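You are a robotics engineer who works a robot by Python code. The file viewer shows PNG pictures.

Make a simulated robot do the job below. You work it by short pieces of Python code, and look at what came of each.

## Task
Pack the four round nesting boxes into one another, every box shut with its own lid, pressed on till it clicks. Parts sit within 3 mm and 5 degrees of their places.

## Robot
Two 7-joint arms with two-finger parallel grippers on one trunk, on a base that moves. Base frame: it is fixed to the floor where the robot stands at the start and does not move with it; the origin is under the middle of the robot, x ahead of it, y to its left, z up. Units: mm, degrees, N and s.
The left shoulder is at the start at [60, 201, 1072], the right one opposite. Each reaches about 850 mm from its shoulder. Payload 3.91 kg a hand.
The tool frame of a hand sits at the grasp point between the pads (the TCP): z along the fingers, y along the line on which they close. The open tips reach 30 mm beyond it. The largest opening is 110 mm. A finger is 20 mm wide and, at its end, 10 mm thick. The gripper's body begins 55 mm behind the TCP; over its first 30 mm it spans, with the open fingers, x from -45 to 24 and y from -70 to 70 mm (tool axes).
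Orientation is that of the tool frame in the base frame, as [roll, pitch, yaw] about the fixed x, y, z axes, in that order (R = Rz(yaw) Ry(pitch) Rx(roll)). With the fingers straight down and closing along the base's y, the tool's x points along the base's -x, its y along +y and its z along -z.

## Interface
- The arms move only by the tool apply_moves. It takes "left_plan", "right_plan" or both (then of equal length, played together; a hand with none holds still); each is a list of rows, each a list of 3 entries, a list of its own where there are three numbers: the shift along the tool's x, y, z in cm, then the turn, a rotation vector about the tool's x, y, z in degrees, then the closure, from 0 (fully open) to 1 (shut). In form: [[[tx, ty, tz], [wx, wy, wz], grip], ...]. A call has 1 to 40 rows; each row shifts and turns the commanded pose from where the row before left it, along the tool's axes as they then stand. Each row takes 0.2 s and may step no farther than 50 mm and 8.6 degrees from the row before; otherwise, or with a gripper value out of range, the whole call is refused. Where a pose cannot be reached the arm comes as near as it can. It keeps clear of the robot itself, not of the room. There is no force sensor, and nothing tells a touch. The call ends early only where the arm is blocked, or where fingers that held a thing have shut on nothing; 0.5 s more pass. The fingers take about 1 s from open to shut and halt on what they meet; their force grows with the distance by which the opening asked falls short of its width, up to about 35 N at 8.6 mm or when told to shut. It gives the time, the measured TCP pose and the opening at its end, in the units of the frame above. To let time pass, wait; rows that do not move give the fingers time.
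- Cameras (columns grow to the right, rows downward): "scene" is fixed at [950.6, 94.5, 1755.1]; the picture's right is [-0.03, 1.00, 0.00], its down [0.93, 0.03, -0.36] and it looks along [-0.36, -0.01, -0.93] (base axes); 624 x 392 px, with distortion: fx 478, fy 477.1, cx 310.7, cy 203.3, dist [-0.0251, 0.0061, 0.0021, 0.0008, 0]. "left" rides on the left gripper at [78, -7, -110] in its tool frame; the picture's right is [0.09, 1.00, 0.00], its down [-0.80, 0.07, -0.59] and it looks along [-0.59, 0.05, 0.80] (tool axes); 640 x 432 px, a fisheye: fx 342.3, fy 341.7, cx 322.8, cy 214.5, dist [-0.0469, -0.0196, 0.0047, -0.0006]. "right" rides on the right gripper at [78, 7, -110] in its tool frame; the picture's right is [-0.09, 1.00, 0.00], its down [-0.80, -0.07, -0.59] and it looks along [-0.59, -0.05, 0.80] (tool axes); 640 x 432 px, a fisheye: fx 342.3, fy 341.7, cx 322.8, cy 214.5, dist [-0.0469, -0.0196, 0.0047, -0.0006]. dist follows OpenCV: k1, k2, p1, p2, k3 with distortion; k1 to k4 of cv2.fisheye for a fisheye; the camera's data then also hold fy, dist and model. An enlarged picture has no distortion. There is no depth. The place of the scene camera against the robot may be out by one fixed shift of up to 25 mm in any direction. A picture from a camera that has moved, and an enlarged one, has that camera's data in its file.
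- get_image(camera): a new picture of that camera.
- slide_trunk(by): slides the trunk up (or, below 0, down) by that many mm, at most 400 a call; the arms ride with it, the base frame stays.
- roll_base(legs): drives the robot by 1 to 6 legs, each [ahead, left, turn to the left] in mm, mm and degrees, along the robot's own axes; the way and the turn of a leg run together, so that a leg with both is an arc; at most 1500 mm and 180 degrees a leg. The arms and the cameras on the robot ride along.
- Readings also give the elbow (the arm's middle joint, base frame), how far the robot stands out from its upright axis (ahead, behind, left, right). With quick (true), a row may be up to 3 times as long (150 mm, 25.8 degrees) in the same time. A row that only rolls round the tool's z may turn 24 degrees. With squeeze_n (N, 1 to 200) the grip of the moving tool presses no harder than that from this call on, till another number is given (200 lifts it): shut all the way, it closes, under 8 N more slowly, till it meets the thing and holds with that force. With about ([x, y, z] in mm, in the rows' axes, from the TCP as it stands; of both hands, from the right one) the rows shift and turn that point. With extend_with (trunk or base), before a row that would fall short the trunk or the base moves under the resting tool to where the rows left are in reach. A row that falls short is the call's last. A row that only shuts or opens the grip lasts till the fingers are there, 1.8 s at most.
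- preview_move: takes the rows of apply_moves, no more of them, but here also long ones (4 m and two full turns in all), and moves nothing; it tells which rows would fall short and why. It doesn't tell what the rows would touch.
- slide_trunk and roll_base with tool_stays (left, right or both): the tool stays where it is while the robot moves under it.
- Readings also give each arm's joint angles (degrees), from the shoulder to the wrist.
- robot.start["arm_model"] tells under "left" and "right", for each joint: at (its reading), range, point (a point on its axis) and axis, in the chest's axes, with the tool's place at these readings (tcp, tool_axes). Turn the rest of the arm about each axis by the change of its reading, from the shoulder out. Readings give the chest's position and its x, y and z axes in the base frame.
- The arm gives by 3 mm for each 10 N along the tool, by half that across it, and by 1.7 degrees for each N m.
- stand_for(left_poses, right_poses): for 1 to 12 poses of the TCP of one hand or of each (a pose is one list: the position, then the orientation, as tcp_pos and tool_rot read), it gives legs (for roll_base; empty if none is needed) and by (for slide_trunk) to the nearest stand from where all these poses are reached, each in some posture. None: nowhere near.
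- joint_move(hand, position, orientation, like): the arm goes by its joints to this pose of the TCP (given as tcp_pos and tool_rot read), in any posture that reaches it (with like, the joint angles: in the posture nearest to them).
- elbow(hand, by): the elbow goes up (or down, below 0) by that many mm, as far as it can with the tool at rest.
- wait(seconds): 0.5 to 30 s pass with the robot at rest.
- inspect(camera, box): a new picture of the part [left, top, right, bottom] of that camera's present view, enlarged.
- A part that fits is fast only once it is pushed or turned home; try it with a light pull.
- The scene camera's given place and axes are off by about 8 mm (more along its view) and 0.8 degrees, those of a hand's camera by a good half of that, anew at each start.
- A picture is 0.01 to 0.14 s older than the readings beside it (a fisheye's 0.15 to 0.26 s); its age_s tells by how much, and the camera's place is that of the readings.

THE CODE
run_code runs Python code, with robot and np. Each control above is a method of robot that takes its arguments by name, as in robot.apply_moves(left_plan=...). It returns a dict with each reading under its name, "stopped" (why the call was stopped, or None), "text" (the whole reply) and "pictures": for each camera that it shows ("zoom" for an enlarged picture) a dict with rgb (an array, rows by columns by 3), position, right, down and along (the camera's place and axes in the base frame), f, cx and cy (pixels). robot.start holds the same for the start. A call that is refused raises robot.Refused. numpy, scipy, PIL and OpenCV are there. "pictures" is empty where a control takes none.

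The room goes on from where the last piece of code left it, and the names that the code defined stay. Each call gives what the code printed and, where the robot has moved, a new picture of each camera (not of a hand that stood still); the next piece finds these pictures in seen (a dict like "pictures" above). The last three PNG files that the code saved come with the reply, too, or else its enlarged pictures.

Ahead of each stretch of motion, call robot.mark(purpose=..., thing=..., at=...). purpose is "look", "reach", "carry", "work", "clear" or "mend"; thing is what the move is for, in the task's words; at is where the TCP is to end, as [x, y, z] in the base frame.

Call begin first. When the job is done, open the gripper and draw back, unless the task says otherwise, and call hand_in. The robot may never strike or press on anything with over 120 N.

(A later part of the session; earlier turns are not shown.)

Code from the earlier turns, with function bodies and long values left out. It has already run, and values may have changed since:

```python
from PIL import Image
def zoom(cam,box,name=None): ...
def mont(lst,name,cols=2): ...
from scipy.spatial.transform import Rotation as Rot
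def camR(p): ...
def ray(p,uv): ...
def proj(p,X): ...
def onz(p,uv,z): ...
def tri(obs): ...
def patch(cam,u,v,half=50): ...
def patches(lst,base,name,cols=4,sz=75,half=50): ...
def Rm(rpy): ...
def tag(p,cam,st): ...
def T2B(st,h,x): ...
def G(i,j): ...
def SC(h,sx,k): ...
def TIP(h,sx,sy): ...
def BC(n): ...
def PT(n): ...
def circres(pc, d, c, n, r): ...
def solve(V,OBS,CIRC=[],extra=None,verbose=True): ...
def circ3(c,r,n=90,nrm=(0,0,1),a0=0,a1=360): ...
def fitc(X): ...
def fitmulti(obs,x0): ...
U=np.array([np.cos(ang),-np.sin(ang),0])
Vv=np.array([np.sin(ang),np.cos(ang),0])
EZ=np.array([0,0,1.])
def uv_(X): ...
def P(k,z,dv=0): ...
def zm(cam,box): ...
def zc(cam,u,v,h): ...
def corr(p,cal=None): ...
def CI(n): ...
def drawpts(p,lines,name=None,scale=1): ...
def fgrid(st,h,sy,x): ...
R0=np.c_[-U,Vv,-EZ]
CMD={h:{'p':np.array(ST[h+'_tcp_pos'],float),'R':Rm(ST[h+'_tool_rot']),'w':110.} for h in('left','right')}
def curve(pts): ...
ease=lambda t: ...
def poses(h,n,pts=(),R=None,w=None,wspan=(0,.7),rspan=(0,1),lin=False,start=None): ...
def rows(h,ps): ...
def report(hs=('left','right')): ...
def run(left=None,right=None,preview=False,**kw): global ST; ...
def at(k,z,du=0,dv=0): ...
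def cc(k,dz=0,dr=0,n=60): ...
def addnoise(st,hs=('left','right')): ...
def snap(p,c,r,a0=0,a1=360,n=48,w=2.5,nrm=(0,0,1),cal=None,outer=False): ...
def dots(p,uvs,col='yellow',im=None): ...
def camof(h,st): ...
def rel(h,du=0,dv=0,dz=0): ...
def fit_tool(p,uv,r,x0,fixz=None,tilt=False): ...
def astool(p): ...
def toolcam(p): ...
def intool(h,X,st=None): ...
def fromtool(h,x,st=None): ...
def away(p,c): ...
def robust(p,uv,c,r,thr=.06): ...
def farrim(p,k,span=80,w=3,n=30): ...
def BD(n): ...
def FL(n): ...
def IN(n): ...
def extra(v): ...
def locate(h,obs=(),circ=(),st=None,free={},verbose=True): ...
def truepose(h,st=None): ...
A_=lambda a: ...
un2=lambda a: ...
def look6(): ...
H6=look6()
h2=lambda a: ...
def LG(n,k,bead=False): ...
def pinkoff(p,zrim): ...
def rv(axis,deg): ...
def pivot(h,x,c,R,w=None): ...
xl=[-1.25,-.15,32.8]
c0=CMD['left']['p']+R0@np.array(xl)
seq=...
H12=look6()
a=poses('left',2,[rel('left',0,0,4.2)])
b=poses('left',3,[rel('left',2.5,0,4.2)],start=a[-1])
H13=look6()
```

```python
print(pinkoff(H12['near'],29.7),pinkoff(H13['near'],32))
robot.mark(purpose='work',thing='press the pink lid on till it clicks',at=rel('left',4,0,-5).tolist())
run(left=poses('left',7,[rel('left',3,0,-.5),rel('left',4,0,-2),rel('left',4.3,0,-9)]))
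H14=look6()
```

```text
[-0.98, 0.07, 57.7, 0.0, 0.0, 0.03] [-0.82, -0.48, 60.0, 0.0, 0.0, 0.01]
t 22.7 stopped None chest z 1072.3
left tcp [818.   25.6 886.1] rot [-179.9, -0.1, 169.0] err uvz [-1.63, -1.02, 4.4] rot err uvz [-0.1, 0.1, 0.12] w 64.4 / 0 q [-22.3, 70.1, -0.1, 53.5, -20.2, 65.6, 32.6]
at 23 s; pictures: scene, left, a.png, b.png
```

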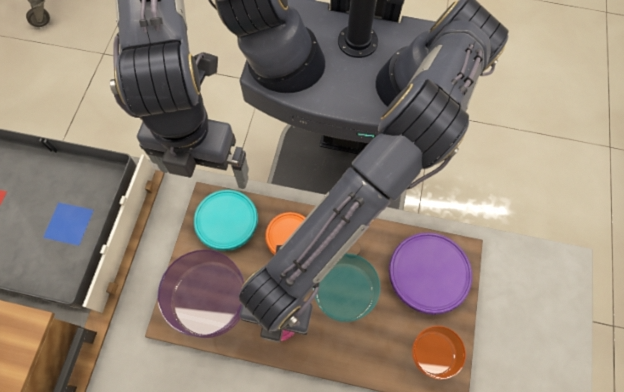

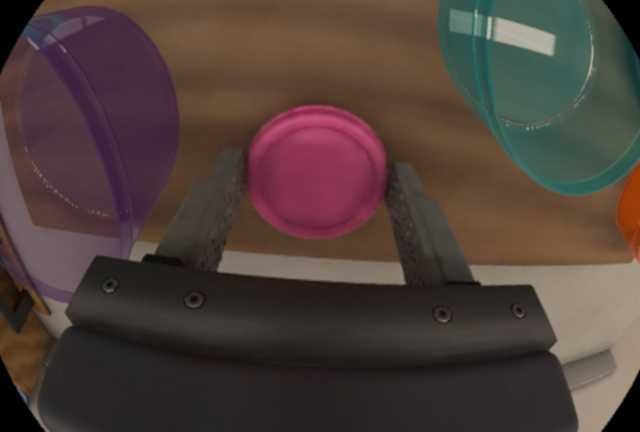

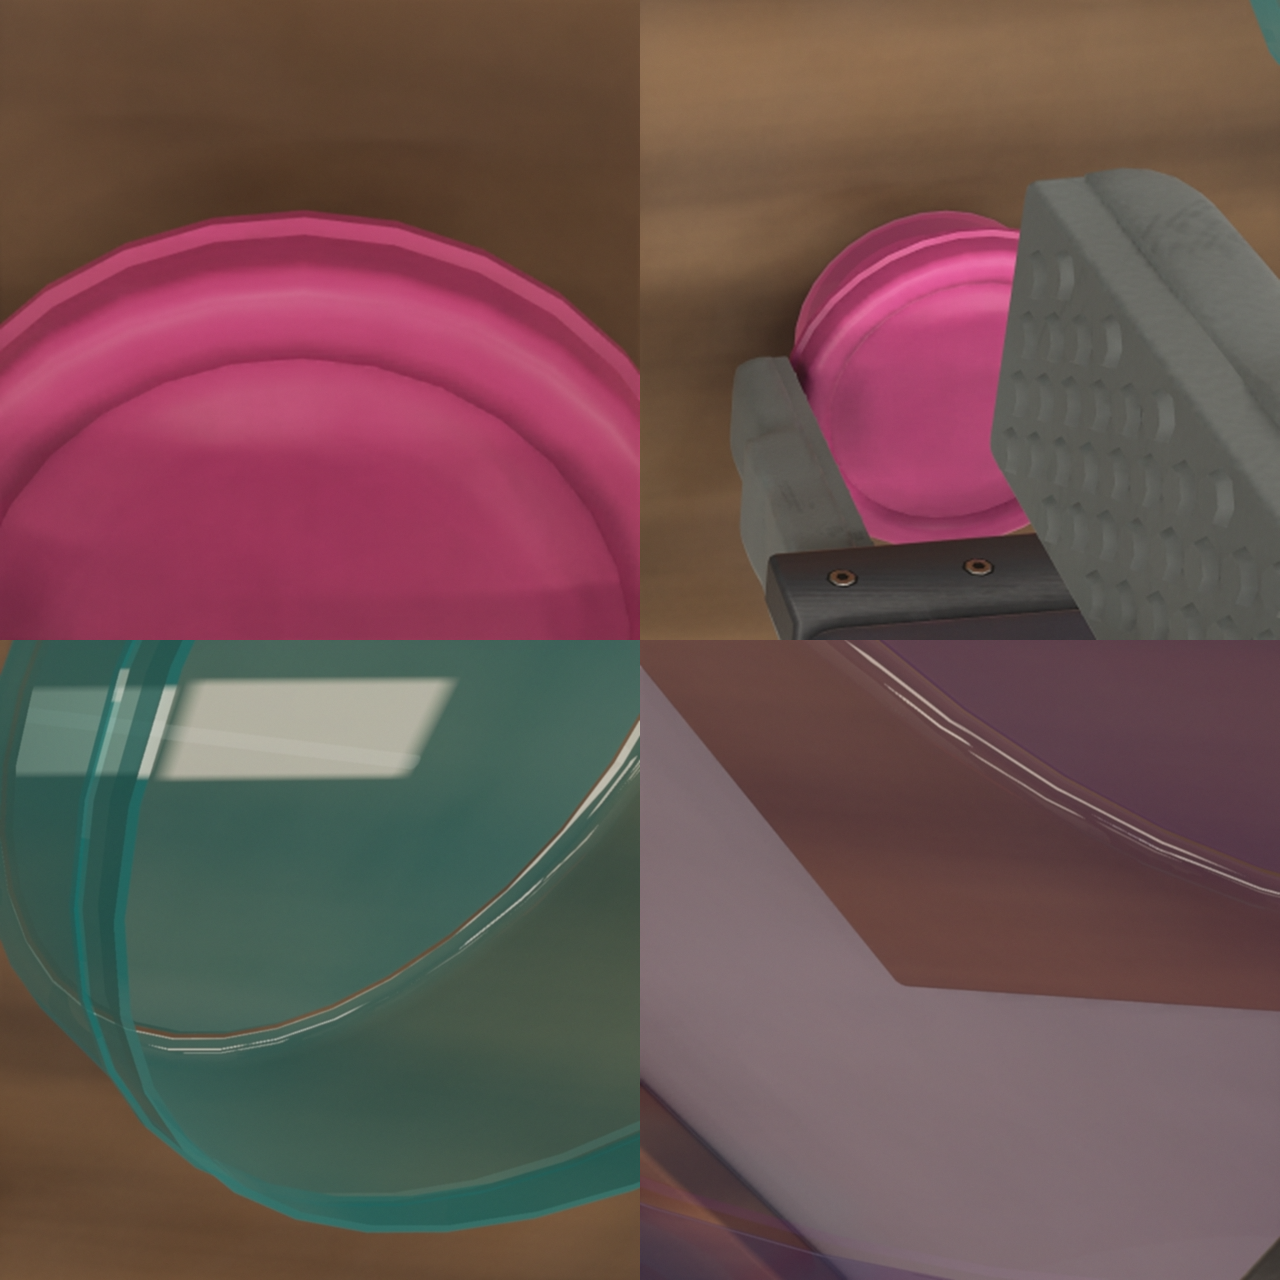

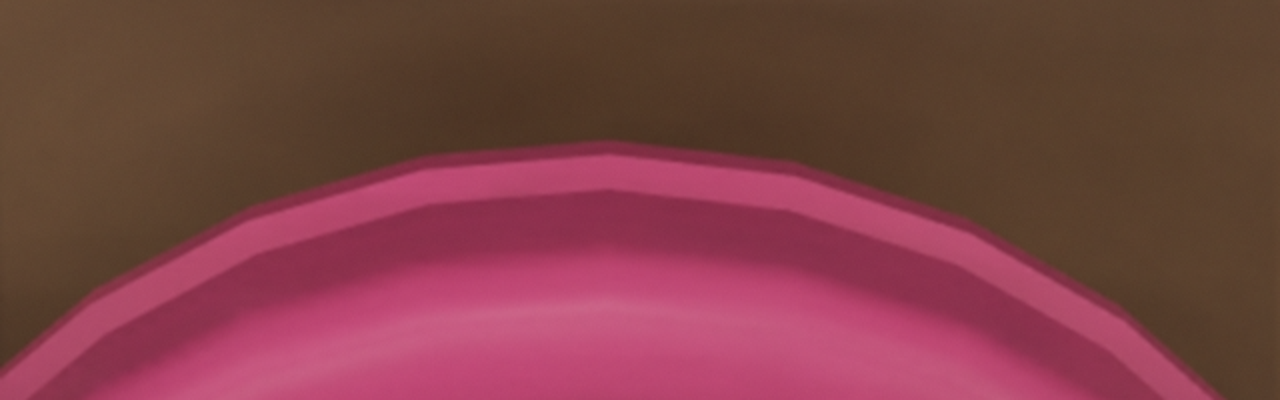

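```python
run(left=poses('left',3,[rel('left',0,0,-8)]))
H15=look6()
```

```text
t 23.5 stopped None chest z 1072.1
left tcp [818.9  24.9 886.4] rot [-179.9, 0.2, 169.0] err uvz [-0.62, -1.54, 12.7] rot err uvz [-0.1, -0.2, 0.12] w 64.4 / 0 q [-22.3, 70.3, -0.2, 53.5, -20.3, 65.3, 32.6]
at 24 s; pictures: scene, a.png, b.png
```

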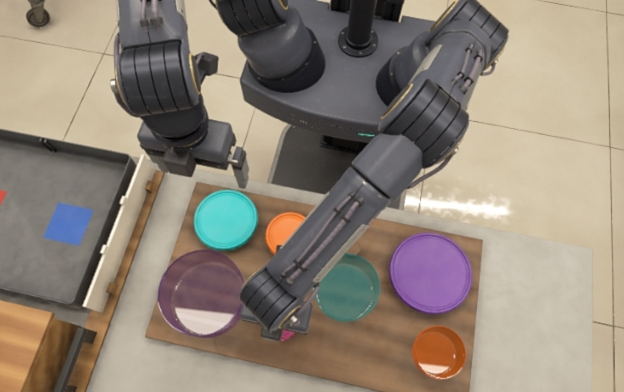

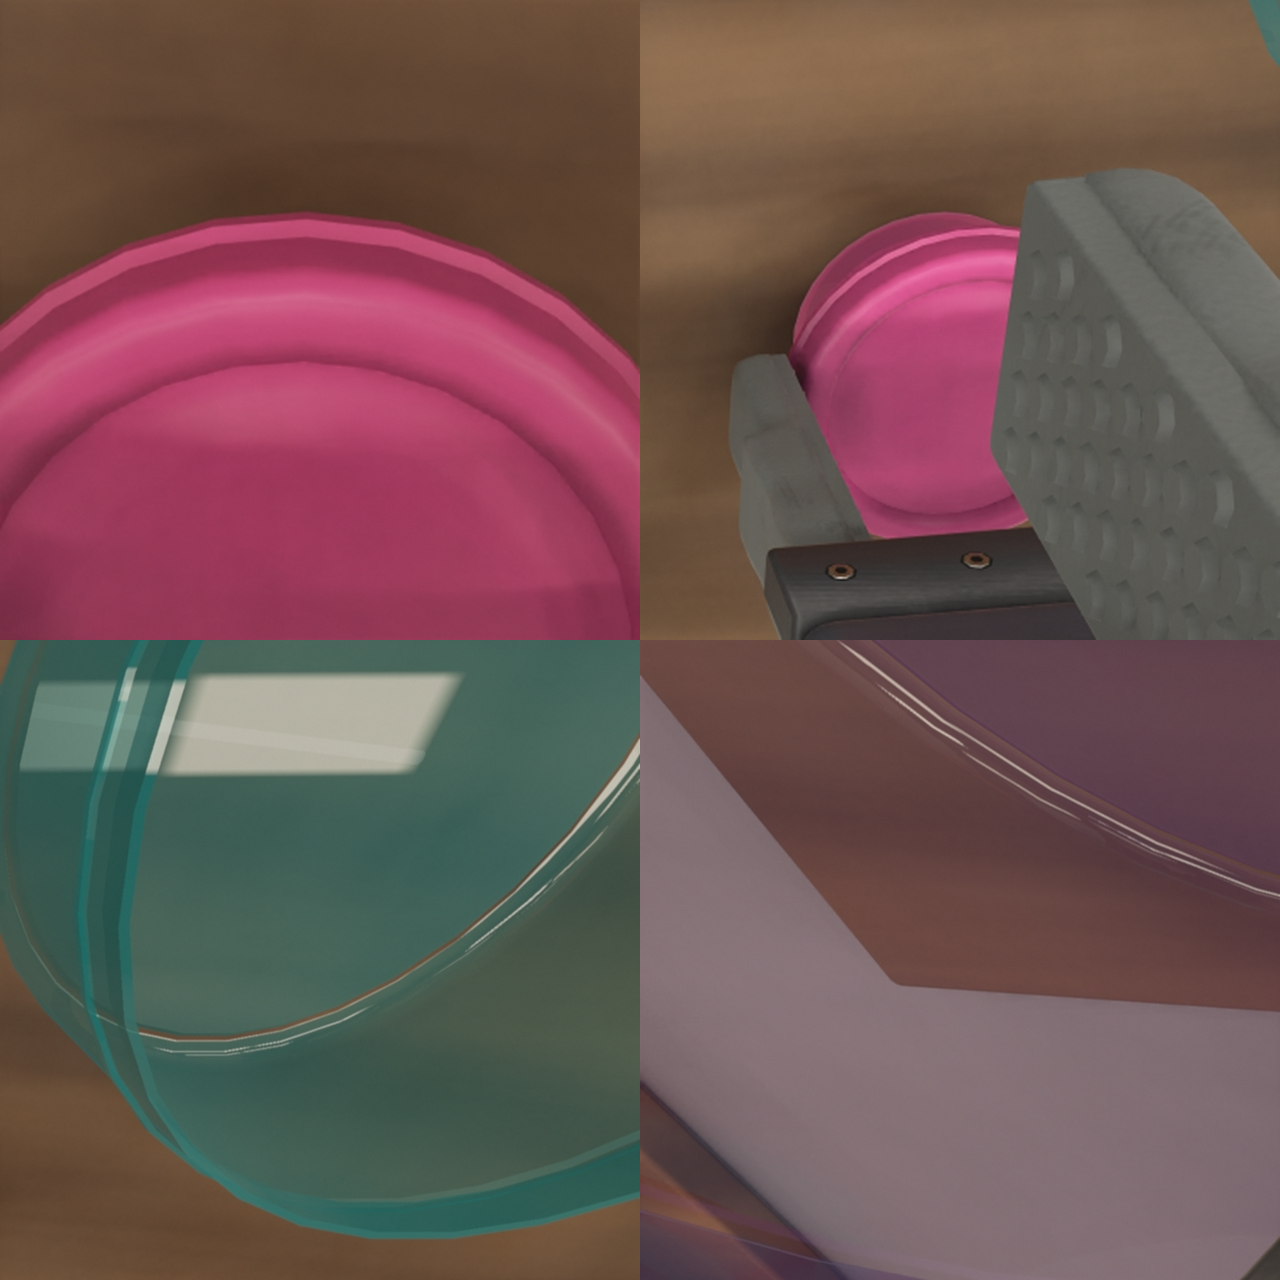

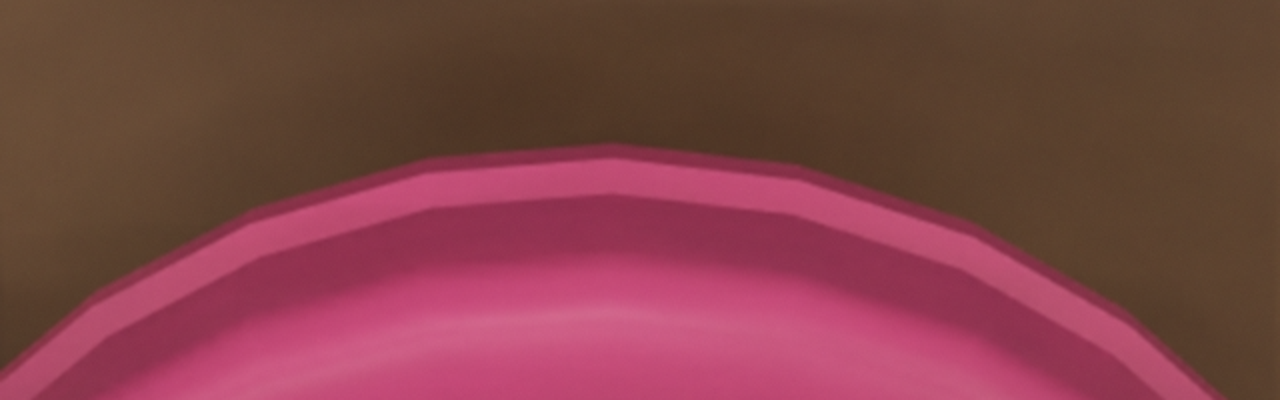

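```python
locate('left',[(H15['c4'],(257,346),BC('c4'),.05)],[(H15['tb2'],A_([(79,275)]),BD('tb'),.06),(H15['tb2'],A_([(118,280),(420,600)]),CI('tb'),.06),(H15['tb2'],A_([(200,396),(637,100)]),FL('tb'),.06)])
print('seated pose',truepose('left'))
robot.mark(purpose='carry',thing='shut pink box into the orange box',at=at('ob',888).tolist())
run(left=poses('left',4,[rel('left',0,0,32)]))
H16={'r':zc('right',430,175,50),'lid':zc('left',317,170,76)}
mont([H16[k]['rgb'] for k in H16],'a')
```

```text
rms [1.0, 0.1, 1.0, 0.9, 0.7]
n_left_23.5 [1.3, -1.12, -0.44, -0.03, -0.07, -0.04]
seated pose ([797.42, 183.13, 885.09], [-0.06, -0.19, 0.09])
t 24.7 stopped None chest z 1072.8
left tcp [817.7  24.1 906.5] rot [179.9, 0.0, 169.0] err uvz [-1.64, -2.55, 0.8] rot err uvz [0.1, 0.0, 0.12] w 64.4 / 0 q [-23.0, 68.4, -0.1, 53.3, -19.9, 67.7, 32.5]
at 25 s; pictures: scene, left, a.png
```

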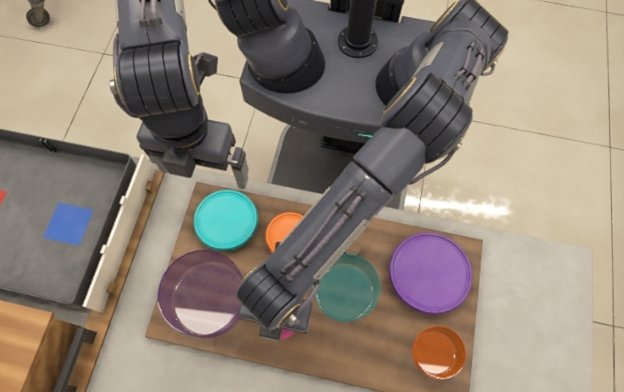

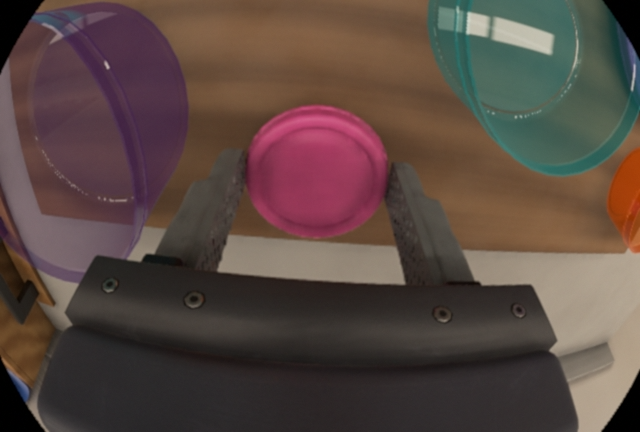

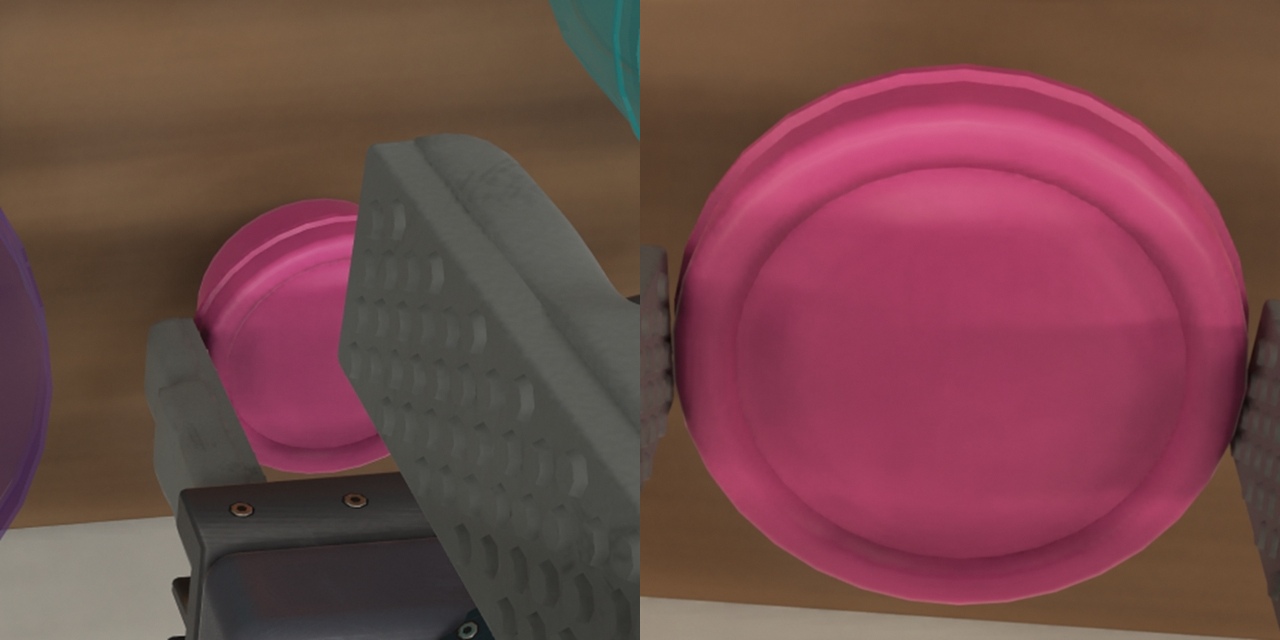

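```python
p0=CMD['left']['p'].copy();tgt=at('ob',910,du=1.2,dv=.5)
run(left=poses('left',14,[p0+65*EZ+10*U,(p0+tgt)/2+75*EZ+18*U,tgt+62*EZ,tgt+35*EZ,tgt]))
def lookob():
    H={'all':zc('left',317,175,118),'r':zc('right',583,165,40)}
    Image.fromarray(H['all']['rgb']).resize((1280,1280),Image.BICUBIC).save('a.png');Image.fromarray(H['r']['rgb']).save('b.png');return H
H17=lookob()
```

```text
t 27.9 stopped None chest z 1072.7
left tcp [867. 313. 910.] rot [179.9, 0.0, 169.0] err uvz [-1.35, 0.35, 0.0] rot err uvz [0.1, 0.0, 0.12] w 64.4 / 0 q [3.0, 49.4, -3.3, 70.7, -20.4, 59.6, 5.6]
at 28 s; pictures: scene, left, a.png, b.png
```

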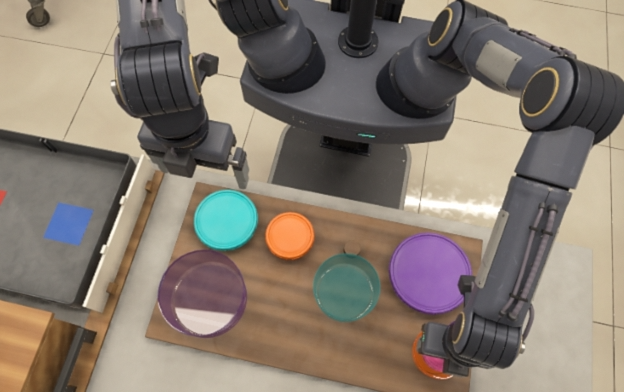

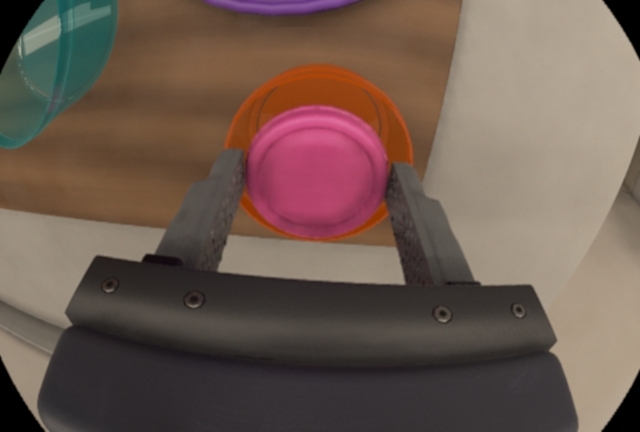

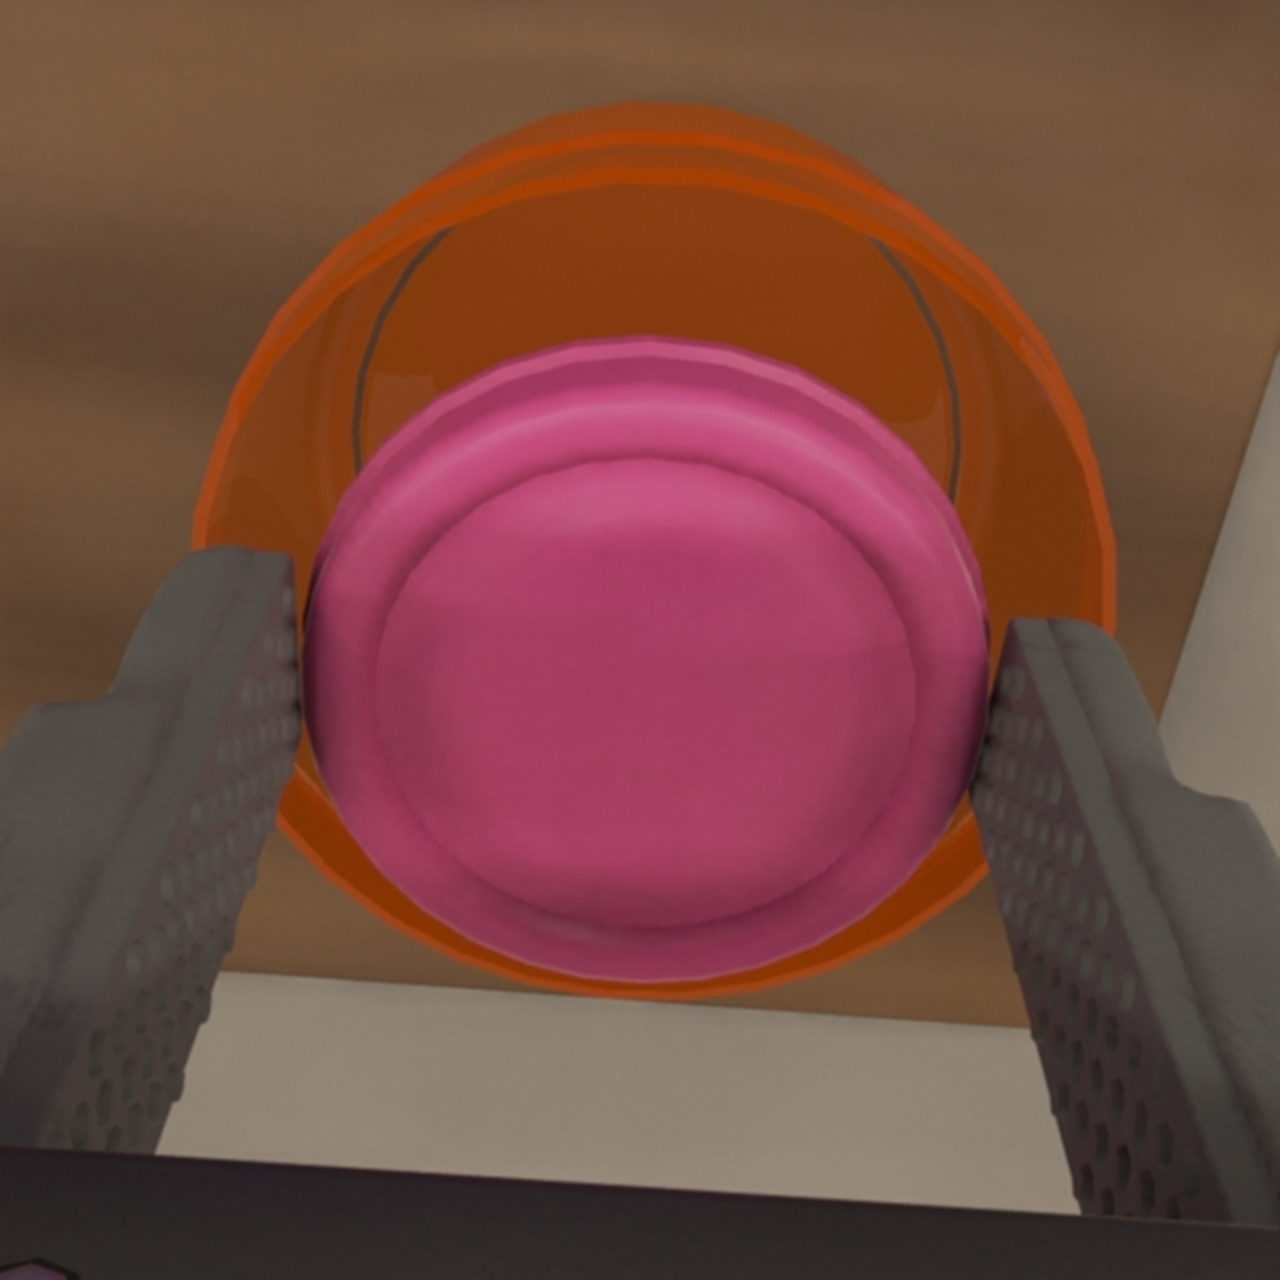

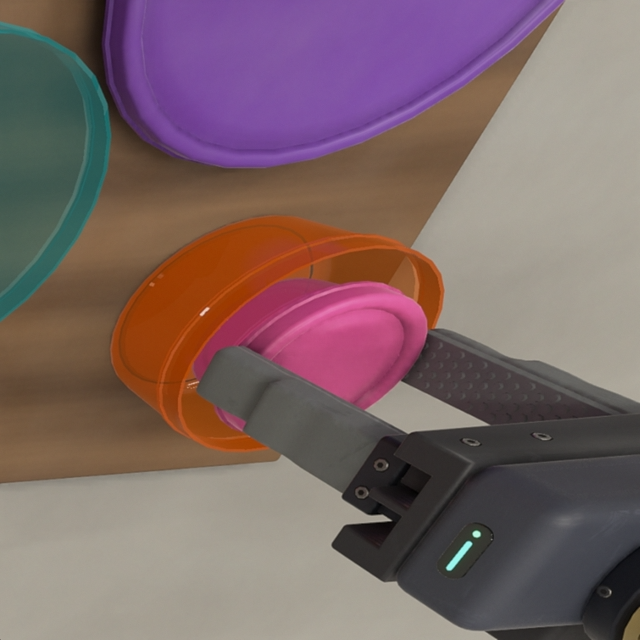

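```python
def snapt(p,c,r,arcs,w=1.5,outer=False):
    pt=astool(p);return np.concatenate([a for a in [snap(pt,c,r,a0,a1,max(3,int((a1-a0)/4)),w,outer=outer) for a0,a1 in arcs] if len(a)])
f0=fit_tool(H17['all'],h2([(192,535),(1116,555),(1096,462),(660,998),(500,976),(830,972),(330,867),(960,895),(655,168)]),44.82,[0,0,35]);print(f0)
uv=snapt(H17['all'],f0[:3],44.82,[(-73,-58),(58,73),(135,225)]);uv=np.r_[uv,h2([(655,168),(620,168),(700,168)])]
print(fit_tool(H17['all'],uv,44.82,[0,0,35]))
print('inner',fit_tool(H17['all'],h2([(207,535),(1101,555),(655,184),(655,987),(450,228),(880,236)]),43.5,[0,0,35]))
print('lid',fit_tool(H17['all'],h2([(376,690),(645,457),(915,700),(640,926)]),25.25,[0,0,25]))
Image.fromarray(dots(H17['all'],uv)).save('a.png')
```

```text
[-0.19, 0.63, 34.83, 0.0, 0.0, 0.11]
[-0.1, 0.46, 34.58, 0.0, 0.0, 0.07]
inner [-0.18, 0.67, 35.25, 0.0, 0.0, 0.06]
lid [-1.67, 0.02, 25.4, 0.0, 0.0, 0.01]
at 28 s; pictures: a.png
```

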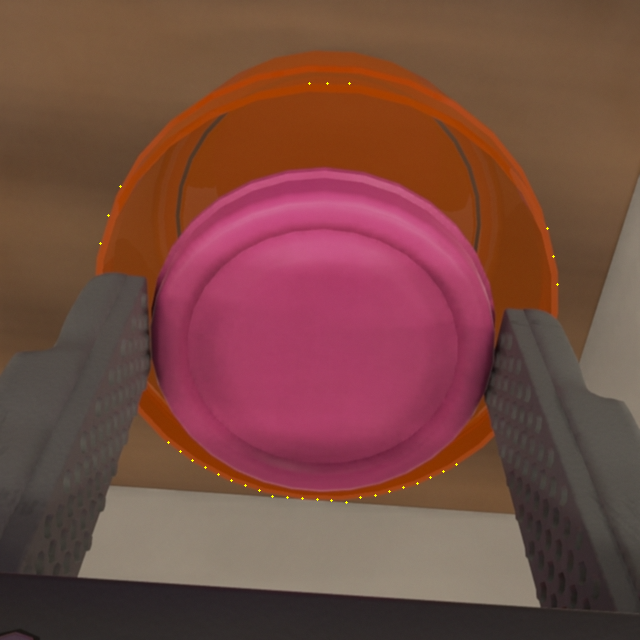

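```python
xt=[0,0,30.]
c0=CMD['left']['p']+R0@np.array([0,.6,34.9])
seq=[(-1.2,3,-1.5),(-1.7,1,-3),(-1.7,0,-3.5),(0,0,-3.5),(1.5,0,-3.5),(2.3,-.6,-3),(2.9,-1.5,-2),(3.3,-3,-1),(3.5,-5.5,0),(3.5,-8,0)]
run(left=[pivot('left',xt,c0+dv*Vv+dz*EZ,rv(U,a)@R0) for dv,dz,a in seq])
H18=lookob()
```

```text
t 30.1 stopped None chest z 1072.2
left tcp [867.6 314.5 905.3] rot [-179.9, 0.3, 168.9] err uvz [-1.05, -2.16, 8.2] rot err uvz [-0.1, -0.3, 0.02] w 64.4 / 0 q [3.6, 50.0, -3.3, 70.5, -20.3, 58.9, 4.9]
at 30 s; pictures: scene, left, a.png, b.png
```

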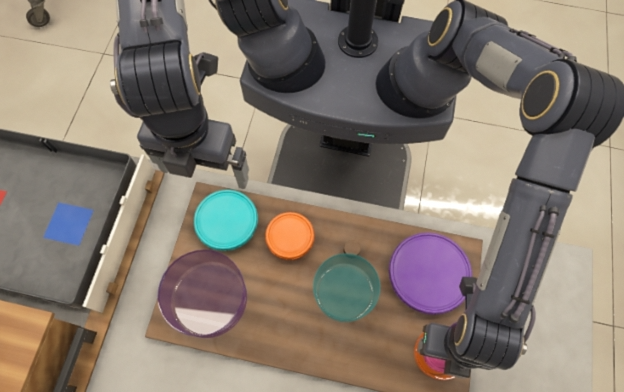

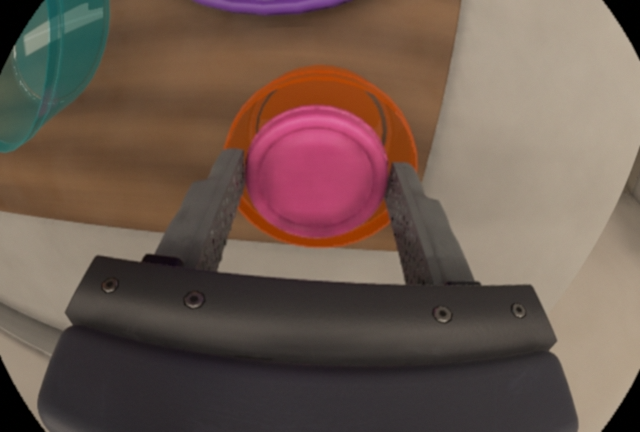

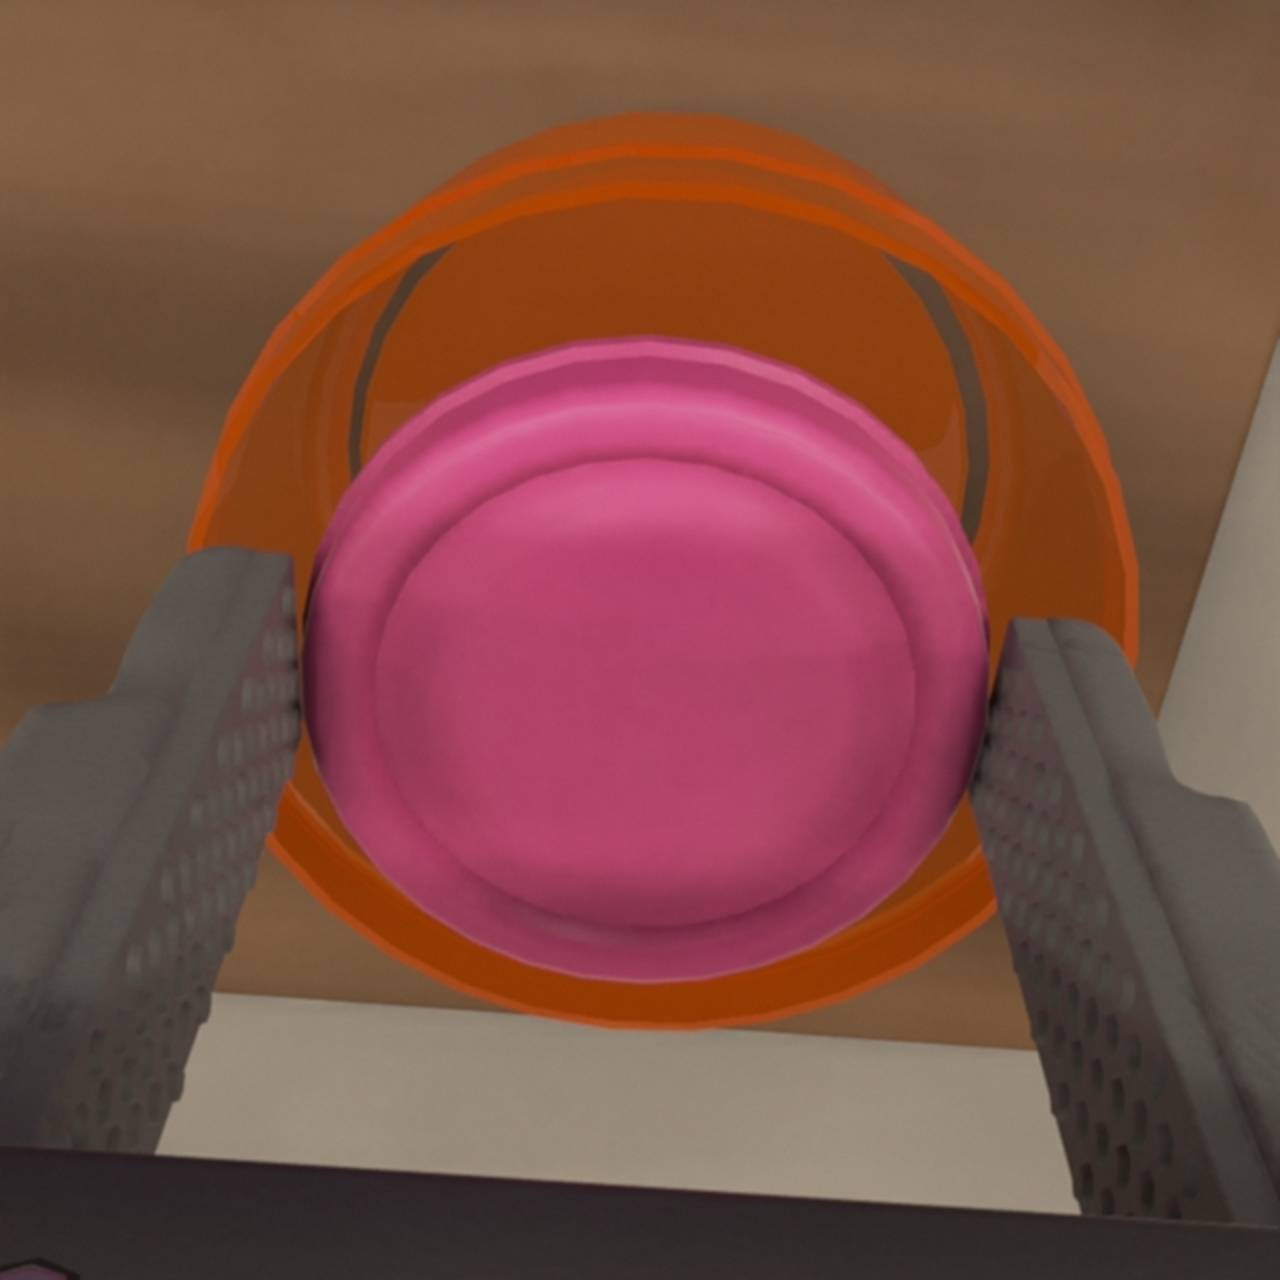

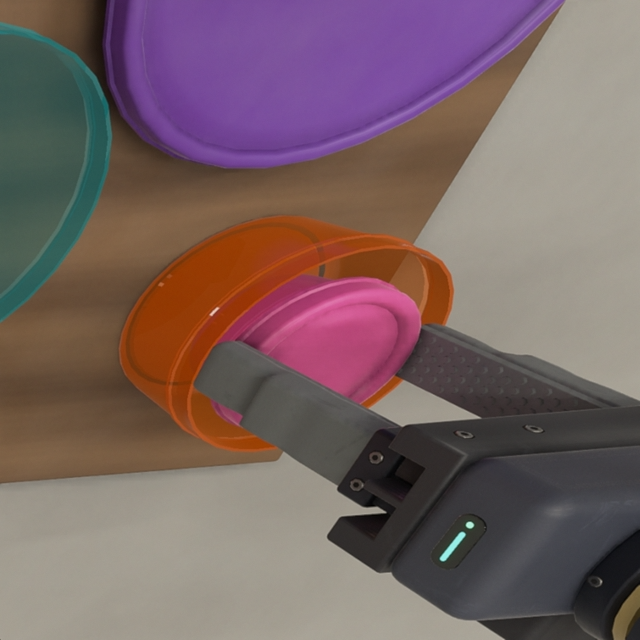

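```python
f0=fit_tool(H18['all'],h2([(187,550),(1139,580),(1112,475),(660,1029),(490,1003),(815,1008),(320,888),(965,933),(660,181)]),44.82,[0,0,30]);print(f0)
uv=snapt(H18['all'],f0[:3],44.82,[(-73,-62),(62,73),(132,228)]);uv=np.r_[uv,h2([(660,181),(625,181),(700,182)])]
print(fit_tool(H18['all'],uv,44.82,[0,0,30]),fit_tool(H18['all'],uv,44.82,[0,0,30],tilt=True))
print('inner',fit_tool(H18['all'],h2([(205,545),(1124,600),(660,197),(455,241),(885,251)]),43.5,[0,0,30]))
K=[zc('left',228,155,26),zc('left',412,168,26),zc('right',574,170,24)]
mont([k['rgb'] for k in K],'a')
```

```text
[0.06, 1.31, 29.4, 0.0, 0.0, 0.11]
[0.14, 1.34, 29.16, 0.0, 0.0, 0.08] [0.13, 1.31, 29.22, -0.07, 0.13, 0.08]
inner [0.09, 1.39, 29.47, 0.0, 0.0, 0.02]
at 30 s; pictures: a.png
```

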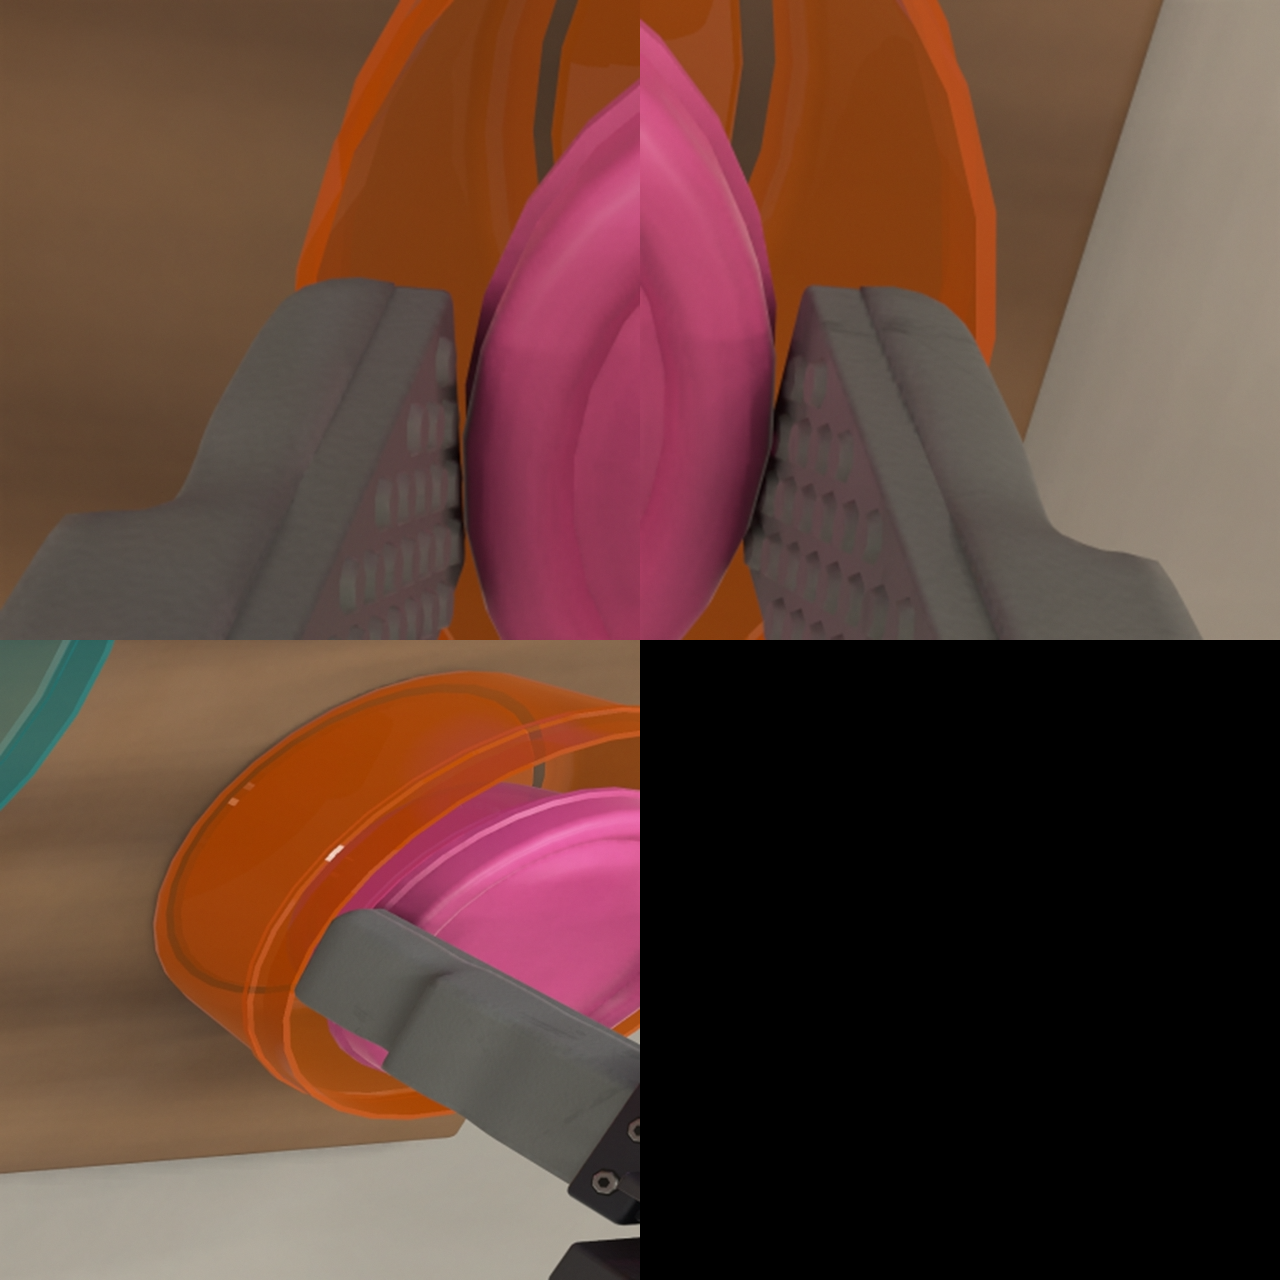

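```python
robot.mark(purpose='mend',thing='centre the shut pink box in the orange box',at=rel('left',-1.4,-.7,9.5).tolist())
a=poses('left',3,[rel('left',0,-2,9.5)]);b=poses('left',2,[rel('left',-1.2,-.7,9.5)],start=a[-1])
run(left=a+b)
H19=lookob()
def obfit(p,c,r=44.82,arcs=[(-73,-62),(62,73),(132,228)]):
    for w in(3,1.5):
        uv=snapt(p,c,r,arcs,w);f=fit_tool(p,uv,r,c);c=f[:3]
    return f,uv
print(obfit(H19['all'],[-1,0,31.3])[0])
```

```text
t 31.4 stopped None chest z 1072.5
left tcp [866.8 315.8 907.6] rot [-179.8, -0.2, 168.9] err uvz [-0.88, -0.34, 1.0] rot err uvz [-0.2, 0.2, 0.02] w 64.4 / 0 q [3.5, 49.5, -3.3, 70.7, -20.2, 59.5, 4.9]
[-0.7, 1.95, 31.71, 0.0, 0.0, 0.07]
at 31 s; pictures: scene, a.png, b.png
```

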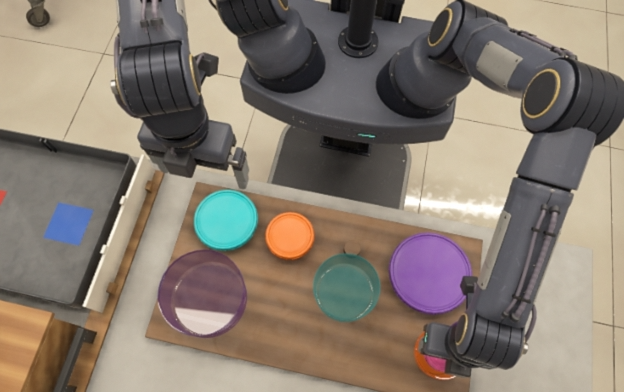

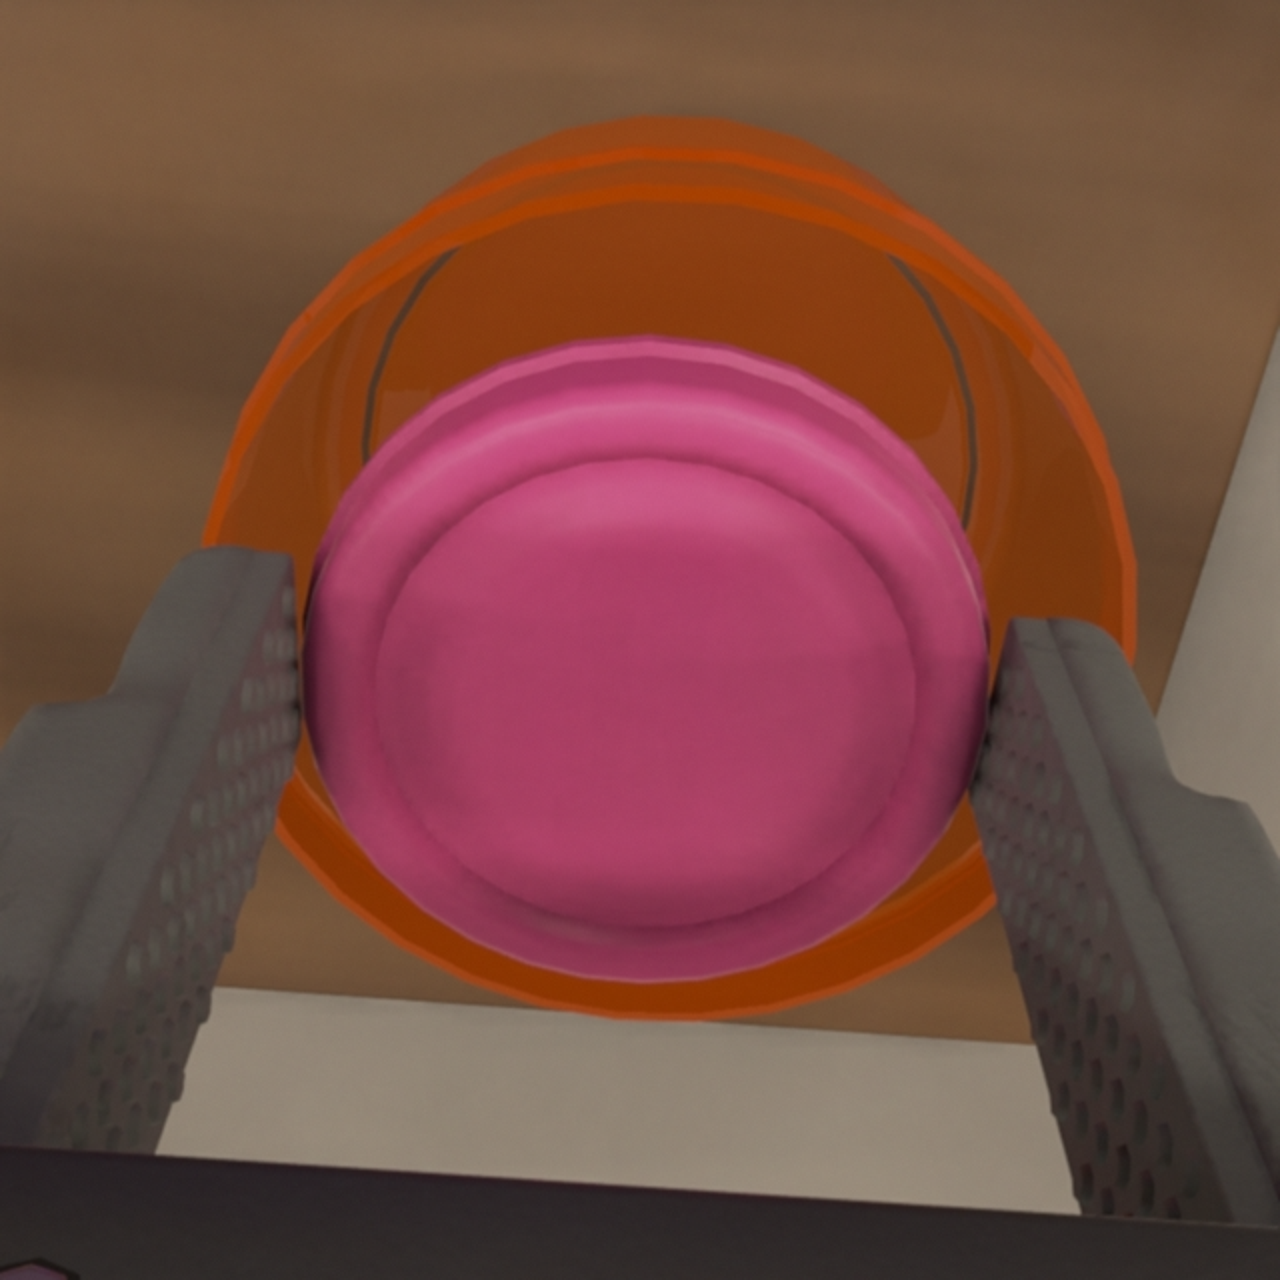

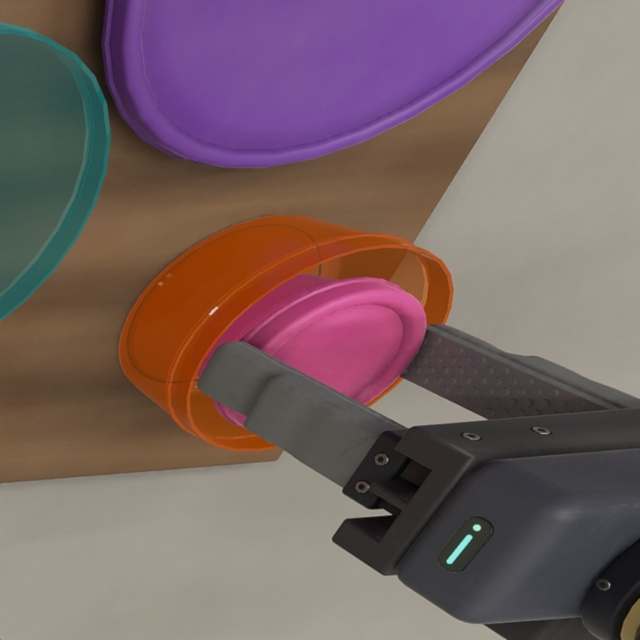

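```python
robot.mark(purpose='carry',thing='shut pink box into the orange box',at=rel('left',-.6,2,-2).tolist())
a=poses('left',2,[rel('left',-.5,2.1,0)]);b=poses('left',2,[rel('left',-.5,2.1,-3)],start=a[-1])
run(left=a+b)
H20=lookob();print(obfit(H20['all'],[-1,0,30])[0])
```

```text
t 32.4 stopped None chest z 1072.6
left tcp [866.  317.  906.1] rot [-179.9, -0.3, 168.9] err uvz [-1.4, -1.41, 2.5] rot err uvz [-0.1, 0.3, 0.02] w 64.4 / 0 q [3.8, 49.5, -3.4, 71.0, -20.2, 59.1, 4.8]
[-2.61, -1.21, 30.52, 0.0, 0.0, 0.07]
at 32 s; pictures: scene, a.png, b.png
```

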